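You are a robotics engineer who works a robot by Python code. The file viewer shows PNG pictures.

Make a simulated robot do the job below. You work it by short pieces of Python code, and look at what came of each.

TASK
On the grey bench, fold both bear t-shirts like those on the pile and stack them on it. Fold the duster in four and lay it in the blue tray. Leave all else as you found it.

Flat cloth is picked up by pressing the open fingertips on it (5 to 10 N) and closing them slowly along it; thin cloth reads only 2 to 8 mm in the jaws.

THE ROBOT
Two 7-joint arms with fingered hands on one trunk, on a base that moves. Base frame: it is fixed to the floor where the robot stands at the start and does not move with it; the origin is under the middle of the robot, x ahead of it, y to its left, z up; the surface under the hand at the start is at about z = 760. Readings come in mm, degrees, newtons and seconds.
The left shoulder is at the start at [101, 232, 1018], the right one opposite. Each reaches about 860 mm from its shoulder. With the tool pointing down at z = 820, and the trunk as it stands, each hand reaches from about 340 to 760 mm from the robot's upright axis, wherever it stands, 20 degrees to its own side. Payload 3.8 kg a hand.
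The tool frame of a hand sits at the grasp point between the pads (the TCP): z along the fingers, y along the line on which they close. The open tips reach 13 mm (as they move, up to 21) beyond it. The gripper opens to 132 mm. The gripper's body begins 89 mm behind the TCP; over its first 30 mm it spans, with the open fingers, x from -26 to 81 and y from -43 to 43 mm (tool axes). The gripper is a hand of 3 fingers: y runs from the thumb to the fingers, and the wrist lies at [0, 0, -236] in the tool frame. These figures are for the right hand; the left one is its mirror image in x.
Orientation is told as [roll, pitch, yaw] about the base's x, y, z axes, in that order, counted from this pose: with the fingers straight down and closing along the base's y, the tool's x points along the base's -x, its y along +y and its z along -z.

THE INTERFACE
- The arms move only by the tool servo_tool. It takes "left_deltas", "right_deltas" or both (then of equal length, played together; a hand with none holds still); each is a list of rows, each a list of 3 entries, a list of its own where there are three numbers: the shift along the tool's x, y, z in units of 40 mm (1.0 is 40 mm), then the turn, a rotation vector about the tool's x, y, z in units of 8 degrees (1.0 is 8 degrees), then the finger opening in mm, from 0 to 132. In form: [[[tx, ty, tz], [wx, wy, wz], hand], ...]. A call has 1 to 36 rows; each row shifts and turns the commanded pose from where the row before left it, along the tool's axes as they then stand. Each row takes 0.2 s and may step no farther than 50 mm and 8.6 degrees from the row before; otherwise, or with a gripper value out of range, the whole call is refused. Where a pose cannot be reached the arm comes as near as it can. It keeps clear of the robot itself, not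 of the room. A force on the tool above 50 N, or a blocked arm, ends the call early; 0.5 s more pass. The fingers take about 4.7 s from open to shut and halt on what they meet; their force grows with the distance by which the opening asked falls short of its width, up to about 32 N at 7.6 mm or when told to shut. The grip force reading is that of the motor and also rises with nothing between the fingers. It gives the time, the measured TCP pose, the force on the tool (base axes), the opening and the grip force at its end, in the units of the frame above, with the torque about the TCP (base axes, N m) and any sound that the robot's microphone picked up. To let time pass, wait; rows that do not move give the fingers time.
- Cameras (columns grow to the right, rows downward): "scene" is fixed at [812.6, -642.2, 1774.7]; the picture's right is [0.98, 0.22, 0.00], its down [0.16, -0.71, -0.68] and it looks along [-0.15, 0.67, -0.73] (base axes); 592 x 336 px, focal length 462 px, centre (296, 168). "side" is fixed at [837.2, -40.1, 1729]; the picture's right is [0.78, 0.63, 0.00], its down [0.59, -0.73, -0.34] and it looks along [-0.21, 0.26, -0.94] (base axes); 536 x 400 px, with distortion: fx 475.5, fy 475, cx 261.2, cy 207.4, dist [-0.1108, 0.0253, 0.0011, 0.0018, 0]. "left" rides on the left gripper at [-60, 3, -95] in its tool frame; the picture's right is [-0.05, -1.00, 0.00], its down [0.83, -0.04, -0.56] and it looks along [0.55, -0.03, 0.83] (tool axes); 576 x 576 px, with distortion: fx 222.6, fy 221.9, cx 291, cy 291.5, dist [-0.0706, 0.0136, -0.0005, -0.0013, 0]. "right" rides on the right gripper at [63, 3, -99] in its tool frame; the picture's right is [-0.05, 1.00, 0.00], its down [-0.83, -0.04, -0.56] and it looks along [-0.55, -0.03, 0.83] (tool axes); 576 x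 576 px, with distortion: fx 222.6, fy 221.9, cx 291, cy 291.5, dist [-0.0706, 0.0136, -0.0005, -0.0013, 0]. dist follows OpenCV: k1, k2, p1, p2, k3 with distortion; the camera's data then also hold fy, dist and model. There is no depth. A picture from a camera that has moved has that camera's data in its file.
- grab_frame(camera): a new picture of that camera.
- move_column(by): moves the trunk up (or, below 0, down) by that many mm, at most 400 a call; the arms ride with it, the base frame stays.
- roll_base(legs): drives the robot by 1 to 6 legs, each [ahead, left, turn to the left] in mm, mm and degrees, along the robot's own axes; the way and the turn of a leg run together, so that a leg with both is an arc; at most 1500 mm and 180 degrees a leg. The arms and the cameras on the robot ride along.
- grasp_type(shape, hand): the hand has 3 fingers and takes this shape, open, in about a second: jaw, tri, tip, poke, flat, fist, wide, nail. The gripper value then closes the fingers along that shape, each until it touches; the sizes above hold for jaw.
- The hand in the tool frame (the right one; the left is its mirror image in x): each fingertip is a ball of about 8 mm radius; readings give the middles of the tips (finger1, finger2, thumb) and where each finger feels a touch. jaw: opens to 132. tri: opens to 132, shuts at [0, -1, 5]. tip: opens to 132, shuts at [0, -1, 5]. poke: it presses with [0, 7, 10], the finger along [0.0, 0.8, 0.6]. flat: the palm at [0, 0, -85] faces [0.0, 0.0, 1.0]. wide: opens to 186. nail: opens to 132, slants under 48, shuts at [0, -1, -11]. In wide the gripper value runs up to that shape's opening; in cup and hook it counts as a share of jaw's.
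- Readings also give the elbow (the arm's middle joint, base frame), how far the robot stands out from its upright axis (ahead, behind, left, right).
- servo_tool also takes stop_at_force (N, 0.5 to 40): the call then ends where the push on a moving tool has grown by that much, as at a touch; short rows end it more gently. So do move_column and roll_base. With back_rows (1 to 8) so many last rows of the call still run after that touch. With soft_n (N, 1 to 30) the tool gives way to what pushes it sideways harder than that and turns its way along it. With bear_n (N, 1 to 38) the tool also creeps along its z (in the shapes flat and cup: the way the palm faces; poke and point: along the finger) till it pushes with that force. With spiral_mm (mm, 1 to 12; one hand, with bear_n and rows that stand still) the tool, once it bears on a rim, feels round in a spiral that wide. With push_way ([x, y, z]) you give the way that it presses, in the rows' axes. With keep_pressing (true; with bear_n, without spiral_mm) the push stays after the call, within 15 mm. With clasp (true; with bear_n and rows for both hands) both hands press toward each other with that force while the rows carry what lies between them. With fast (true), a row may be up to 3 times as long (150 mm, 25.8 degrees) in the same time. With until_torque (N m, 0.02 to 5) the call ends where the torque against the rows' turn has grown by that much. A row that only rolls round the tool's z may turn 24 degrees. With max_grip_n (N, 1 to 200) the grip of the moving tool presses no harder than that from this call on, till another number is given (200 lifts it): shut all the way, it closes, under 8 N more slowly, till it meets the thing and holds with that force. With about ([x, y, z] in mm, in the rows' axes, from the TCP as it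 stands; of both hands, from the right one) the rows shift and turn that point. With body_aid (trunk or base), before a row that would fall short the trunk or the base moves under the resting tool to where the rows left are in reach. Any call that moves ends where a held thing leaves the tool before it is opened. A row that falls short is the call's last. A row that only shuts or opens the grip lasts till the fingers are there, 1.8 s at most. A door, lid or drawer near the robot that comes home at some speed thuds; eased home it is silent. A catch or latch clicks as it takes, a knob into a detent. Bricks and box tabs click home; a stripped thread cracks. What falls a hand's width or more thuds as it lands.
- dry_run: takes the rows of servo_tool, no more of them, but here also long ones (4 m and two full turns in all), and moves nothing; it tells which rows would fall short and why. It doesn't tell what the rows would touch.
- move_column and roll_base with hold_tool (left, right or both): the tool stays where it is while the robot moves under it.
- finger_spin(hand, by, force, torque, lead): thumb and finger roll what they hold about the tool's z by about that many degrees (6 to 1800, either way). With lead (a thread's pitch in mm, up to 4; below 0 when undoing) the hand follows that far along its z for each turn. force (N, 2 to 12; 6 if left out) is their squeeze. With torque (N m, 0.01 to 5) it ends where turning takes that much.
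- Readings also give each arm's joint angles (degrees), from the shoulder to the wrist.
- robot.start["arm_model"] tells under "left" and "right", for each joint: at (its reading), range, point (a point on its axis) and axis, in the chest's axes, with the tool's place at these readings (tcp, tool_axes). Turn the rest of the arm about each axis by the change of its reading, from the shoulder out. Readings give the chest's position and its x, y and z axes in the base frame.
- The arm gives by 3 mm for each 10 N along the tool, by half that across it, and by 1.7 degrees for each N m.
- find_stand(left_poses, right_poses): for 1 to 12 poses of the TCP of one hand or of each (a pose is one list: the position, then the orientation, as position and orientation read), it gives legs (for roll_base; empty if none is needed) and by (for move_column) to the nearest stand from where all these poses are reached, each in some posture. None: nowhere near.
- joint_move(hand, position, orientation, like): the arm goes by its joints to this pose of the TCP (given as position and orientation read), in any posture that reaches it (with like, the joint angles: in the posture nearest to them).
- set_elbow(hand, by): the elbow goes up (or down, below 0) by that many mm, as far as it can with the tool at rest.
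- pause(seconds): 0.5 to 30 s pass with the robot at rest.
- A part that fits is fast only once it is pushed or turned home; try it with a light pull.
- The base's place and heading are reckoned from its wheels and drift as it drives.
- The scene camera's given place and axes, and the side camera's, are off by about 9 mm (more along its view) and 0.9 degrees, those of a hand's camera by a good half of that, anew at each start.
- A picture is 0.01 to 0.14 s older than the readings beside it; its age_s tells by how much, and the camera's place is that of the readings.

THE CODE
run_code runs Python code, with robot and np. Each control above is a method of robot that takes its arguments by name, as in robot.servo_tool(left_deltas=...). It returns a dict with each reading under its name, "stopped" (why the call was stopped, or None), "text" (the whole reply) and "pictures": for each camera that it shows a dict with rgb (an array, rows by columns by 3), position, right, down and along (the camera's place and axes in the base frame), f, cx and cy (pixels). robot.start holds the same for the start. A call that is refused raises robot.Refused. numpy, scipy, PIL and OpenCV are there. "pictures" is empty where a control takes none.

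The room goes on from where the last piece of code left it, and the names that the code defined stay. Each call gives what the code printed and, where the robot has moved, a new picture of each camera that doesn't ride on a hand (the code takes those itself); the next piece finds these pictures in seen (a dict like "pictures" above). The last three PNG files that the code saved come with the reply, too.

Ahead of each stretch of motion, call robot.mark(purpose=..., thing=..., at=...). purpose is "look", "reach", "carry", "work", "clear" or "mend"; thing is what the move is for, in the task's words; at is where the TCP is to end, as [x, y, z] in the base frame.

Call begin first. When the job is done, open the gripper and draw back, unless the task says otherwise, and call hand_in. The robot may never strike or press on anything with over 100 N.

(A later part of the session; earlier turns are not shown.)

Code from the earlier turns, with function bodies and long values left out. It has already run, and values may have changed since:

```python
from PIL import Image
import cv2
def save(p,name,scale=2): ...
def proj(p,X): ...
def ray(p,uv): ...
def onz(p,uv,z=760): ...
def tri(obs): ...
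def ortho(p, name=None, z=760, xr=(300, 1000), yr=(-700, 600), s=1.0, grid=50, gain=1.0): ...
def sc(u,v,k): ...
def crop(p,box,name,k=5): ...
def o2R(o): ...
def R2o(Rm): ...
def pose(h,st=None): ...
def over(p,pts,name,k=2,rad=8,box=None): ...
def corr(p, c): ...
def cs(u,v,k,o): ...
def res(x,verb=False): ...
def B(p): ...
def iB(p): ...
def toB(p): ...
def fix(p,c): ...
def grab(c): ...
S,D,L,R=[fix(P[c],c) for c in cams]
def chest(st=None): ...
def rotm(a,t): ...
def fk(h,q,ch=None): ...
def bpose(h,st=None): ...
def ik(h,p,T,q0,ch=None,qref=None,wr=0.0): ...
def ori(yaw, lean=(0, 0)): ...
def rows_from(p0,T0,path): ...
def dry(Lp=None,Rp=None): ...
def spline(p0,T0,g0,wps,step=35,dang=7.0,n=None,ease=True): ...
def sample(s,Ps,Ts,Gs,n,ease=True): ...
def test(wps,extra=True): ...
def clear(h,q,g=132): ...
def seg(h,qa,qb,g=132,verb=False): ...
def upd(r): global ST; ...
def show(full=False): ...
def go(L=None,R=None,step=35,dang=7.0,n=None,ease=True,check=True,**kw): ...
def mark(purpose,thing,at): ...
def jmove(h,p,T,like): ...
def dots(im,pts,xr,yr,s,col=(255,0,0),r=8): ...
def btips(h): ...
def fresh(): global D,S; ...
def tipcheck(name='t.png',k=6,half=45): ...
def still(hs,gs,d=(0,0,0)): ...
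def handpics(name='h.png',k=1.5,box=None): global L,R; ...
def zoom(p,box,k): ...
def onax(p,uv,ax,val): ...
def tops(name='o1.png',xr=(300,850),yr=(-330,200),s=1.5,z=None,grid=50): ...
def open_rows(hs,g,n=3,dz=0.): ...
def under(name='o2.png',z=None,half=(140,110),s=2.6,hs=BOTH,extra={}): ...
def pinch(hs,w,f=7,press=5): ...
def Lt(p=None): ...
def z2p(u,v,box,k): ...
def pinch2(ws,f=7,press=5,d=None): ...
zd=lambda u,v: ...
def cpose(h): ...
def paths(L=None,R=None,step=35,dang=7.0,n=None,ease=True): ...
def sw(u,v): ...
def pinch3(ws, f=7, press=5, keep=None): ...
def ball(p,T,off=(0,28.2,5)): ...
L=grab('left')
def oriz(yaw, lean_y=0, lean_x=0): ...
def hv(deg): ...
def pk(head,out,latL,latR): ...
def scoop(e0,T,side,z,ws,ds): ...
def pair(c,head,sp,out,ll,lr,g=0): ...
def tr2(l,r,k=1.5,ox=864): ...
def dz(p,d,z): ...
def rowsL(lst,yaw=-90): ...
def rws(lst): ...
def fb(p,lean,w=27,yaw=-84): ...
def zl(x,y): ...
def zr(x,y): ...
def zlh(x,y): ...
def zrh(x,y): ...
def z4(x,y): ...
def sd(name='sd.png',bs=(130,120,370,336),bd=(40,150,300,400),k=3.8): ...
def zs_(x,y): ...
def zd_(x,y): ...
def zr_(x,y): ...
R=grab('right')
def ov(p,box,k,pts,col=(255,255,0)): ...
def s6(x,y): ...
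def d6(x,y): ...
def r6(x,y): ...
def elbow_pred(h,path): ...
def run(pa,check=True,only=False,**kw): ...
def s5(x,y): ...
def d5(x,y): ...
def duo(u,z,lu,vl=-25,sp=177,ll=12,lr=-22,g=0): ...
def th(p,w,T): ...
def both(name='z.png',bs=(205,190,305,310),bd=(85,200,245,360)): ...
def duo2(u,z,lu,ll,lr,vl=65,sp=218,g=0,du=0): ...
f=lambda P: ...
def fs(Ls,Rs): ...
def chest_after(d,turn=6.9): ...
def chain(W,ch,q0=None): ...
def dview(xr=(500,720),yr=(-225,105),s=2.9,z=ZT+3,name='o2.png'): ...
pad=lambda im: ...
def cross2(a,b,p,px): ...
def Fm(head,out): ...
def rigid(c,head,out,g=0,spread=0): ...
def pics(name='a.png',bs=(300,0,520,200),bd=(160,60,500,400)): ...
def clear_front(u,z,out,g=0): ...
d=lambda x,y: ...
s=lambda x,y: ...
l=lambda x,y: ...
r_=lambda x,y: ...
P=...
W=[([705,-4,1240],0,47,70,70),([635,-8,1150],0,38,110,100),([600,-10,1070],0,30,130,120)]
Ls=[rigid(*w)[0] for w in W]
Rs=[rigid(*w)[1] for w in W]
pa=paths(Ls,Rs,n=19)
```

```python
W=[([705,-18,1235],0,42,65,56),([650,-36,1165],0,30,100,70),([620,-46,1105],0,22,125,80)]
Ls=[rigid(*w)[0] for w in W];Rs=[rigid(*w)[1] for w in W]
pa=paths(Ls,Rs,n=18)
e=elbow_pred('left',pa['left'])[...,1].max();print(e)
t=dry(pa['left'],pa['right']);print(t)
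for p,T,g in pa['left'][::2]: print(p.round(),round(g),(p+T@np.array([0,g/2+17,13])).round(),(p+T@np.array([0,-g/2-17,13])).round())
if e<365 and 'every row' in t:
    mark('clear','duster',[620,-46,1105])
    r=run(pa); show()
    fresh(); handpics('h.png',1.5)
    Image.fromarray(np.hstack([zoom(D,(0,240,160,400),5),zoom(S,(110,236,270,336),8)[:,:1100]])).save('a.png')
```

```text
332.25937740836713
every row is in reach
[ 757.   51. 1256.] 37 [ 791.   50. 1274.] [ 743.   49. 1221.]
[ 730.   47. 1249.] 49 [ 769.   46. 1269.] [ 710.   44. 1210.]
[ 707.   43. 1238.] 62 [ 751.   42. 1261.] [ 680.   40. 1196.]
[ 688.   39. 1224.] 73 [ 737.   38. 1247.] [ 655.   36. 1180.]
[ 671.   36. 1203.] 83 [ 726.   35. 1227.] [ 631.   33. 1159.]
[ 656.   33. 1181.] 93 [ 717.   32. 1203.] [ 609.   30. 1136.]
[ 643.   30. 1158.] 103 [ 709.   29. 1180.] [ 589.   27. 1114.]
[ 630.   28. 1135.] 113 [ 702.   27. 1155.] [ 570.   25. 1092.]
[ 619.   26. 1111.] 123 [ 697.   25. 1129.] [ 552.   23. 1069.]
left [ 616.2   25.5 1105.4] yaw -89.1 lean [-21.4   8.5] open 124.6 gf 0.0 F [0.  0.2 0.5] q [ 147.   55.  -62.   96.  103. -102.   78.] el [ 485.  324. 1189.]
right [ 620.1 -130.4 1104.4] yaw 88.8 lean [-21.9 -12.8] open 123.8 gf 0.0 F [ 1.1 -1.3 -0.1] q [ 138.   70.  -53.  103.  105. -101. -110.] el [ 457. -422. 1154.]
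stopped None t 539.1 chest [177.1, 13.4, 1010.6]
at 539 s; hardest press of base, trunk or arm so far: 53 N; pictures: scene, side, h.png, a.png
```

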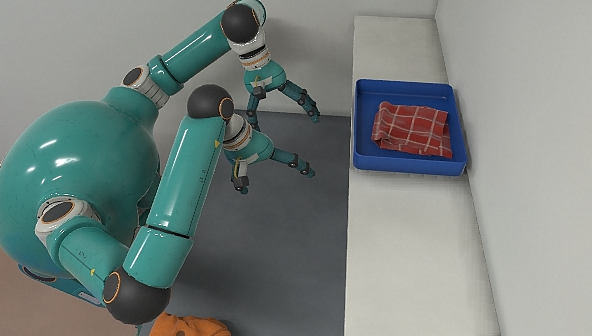

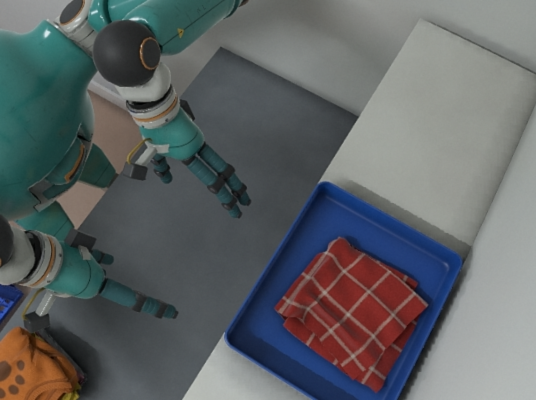

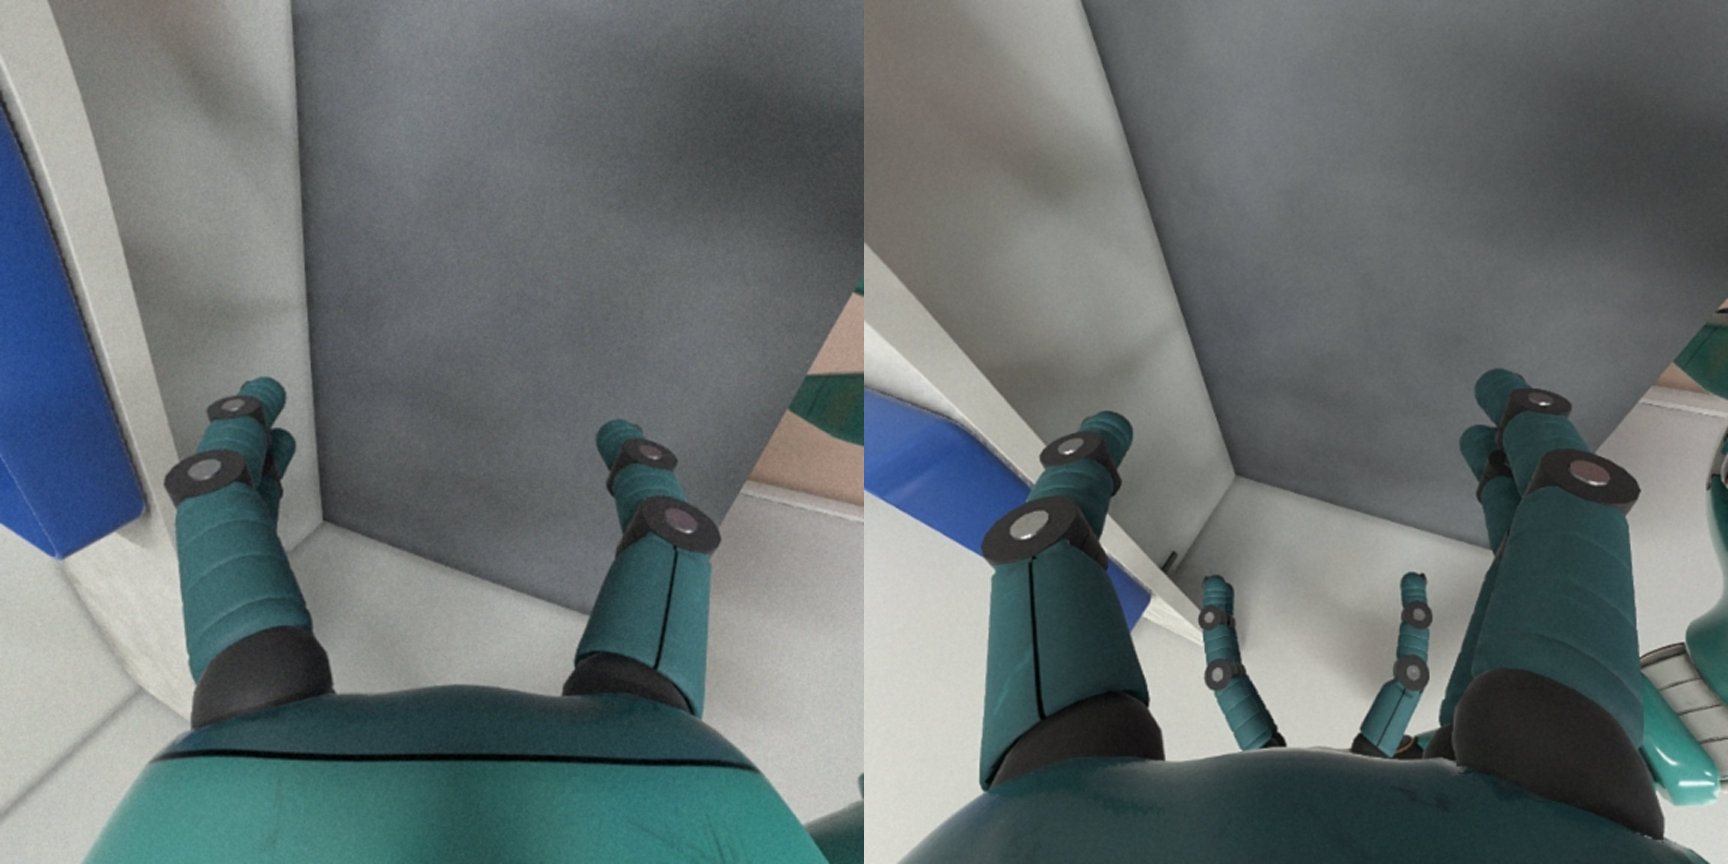

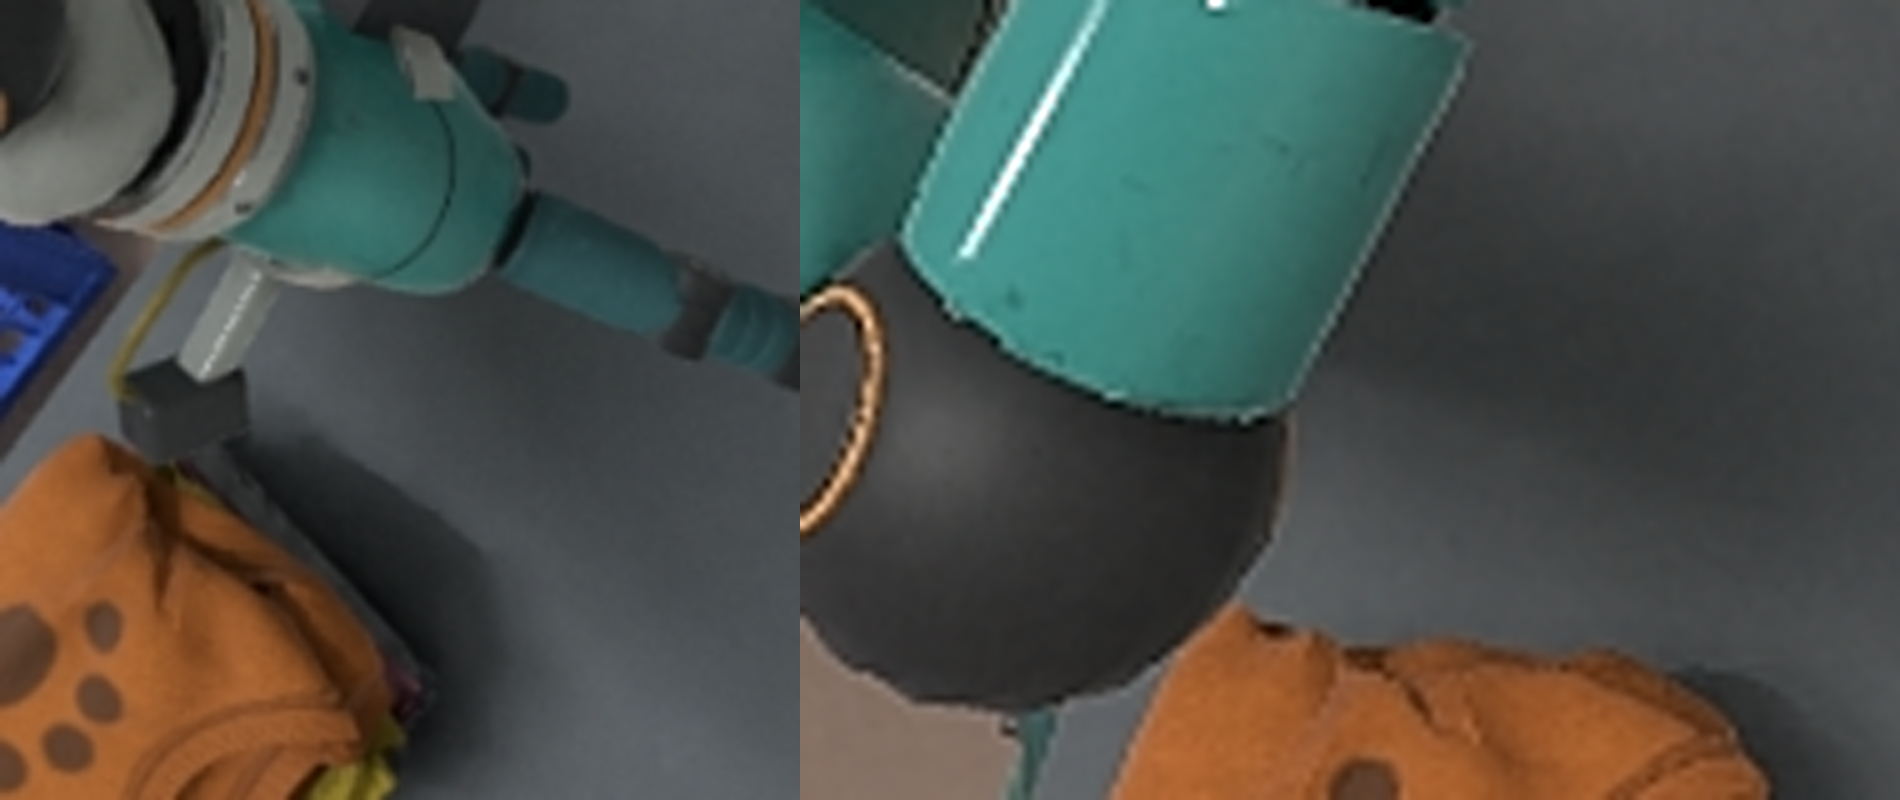

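```python
s0=robot.start['pictures']
a=np.asarray(s0['scene']['rgb']).astype(np.uint8); b=np.asarray(s0['side']['rgb']).astype(np.uint8)
top=np.hstack([np.pad(a,((0,64),(0,0),(0,0))),b]); bot=np.hstack([np.pad(np.asarray(S['rgb']).astype(np.uint8),((0,64),(0,0),(0,0))),np.asarray(D['rgb']).astype(np.uint8)])
Image.fromarray(cv2.resize(np.vstack([top,bot]),None,fx=1.6,fy=1.6,interpolation=cv2.INTER_CUBIC)).save('a.png')
print(onz(D,(22,293),0),onz(D,(22,293),300),onz(D,(22,293),500))
```

```text
[ -88.05103225 -357.71730455    0.        ] [  70.40757007 -319.68256982  300.        ] [ 176.04663829 -294.32607999  500.        ]
at 539 s; hardest press of base, trunk or arm so far: 53 N; pictures: a.png
```

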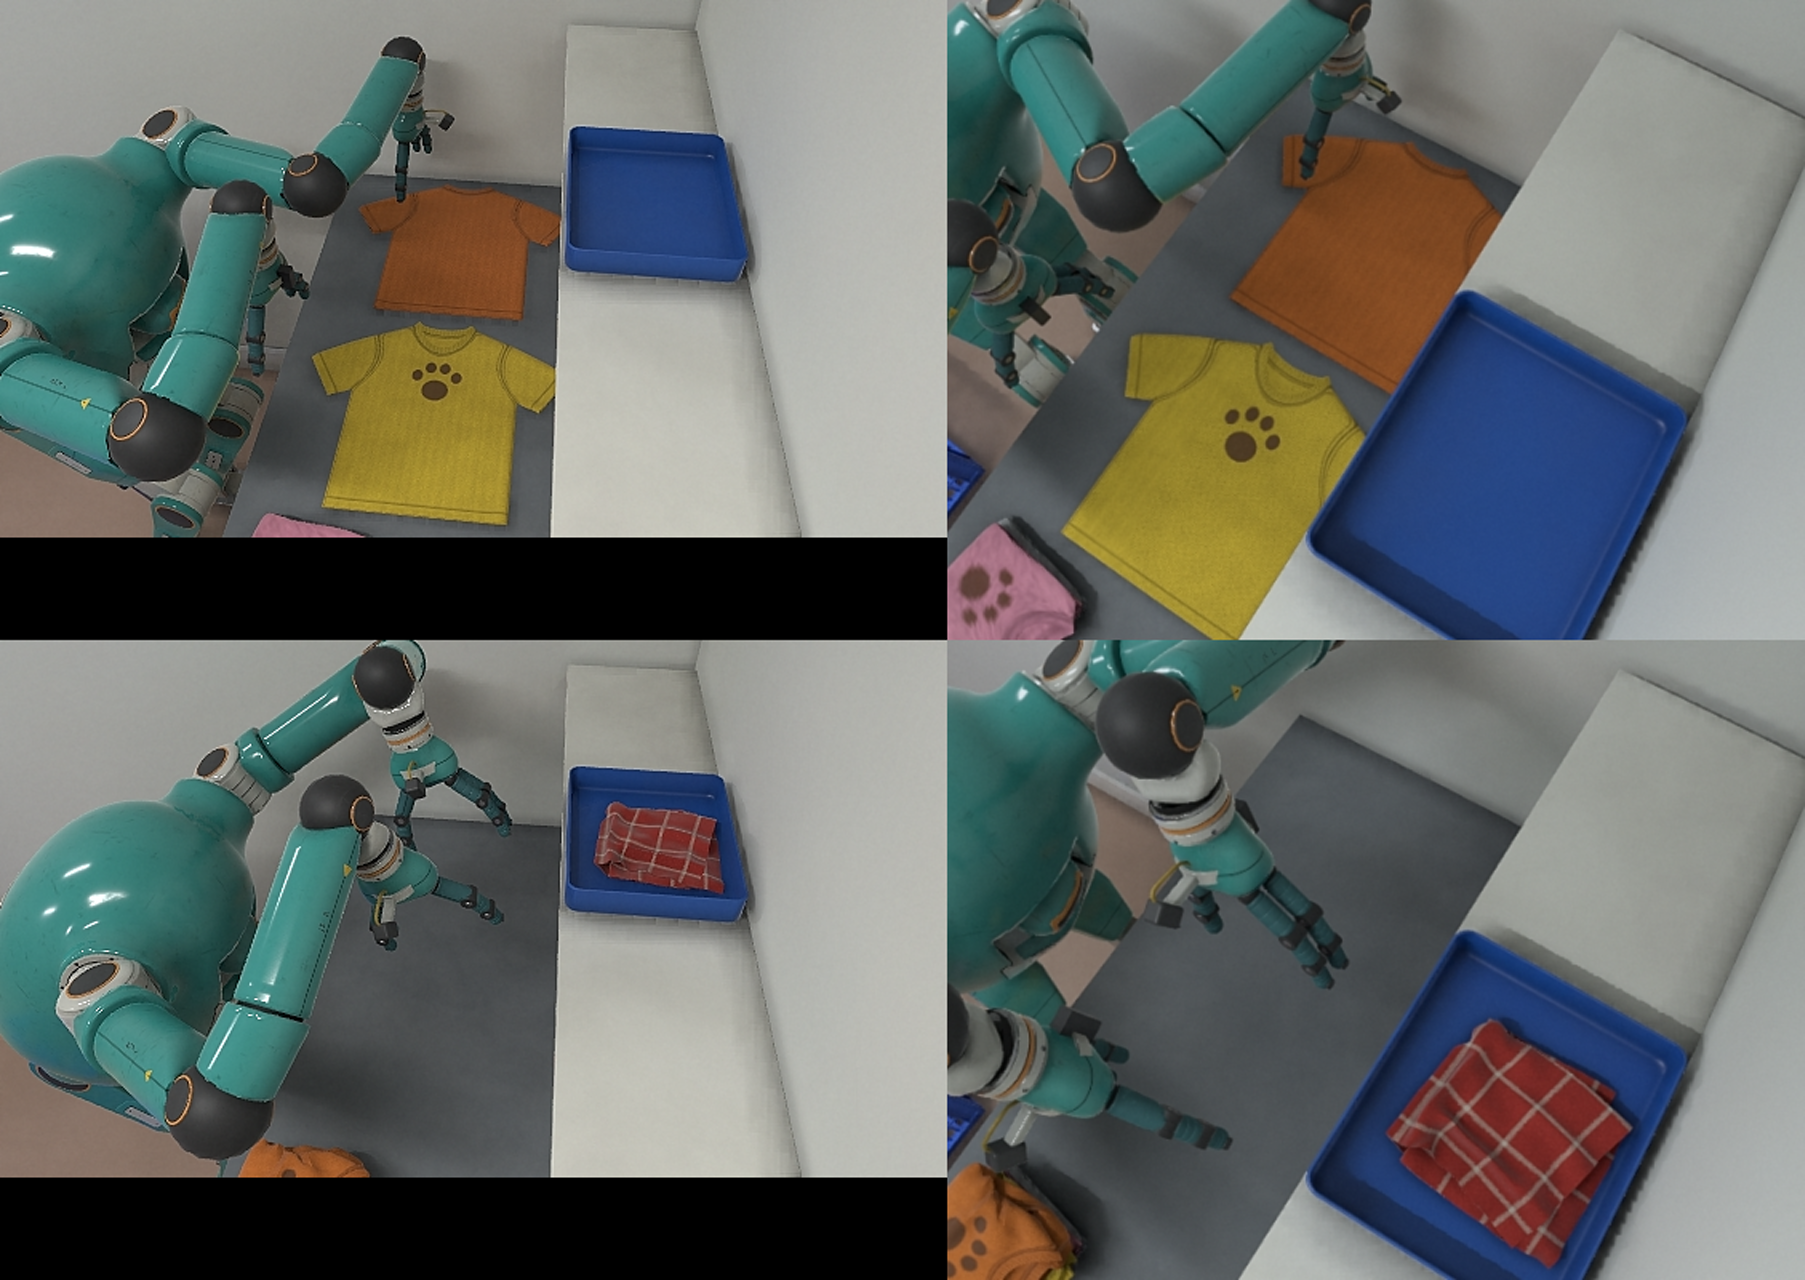

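Request:
hand_in()

```text
Handed in.
```

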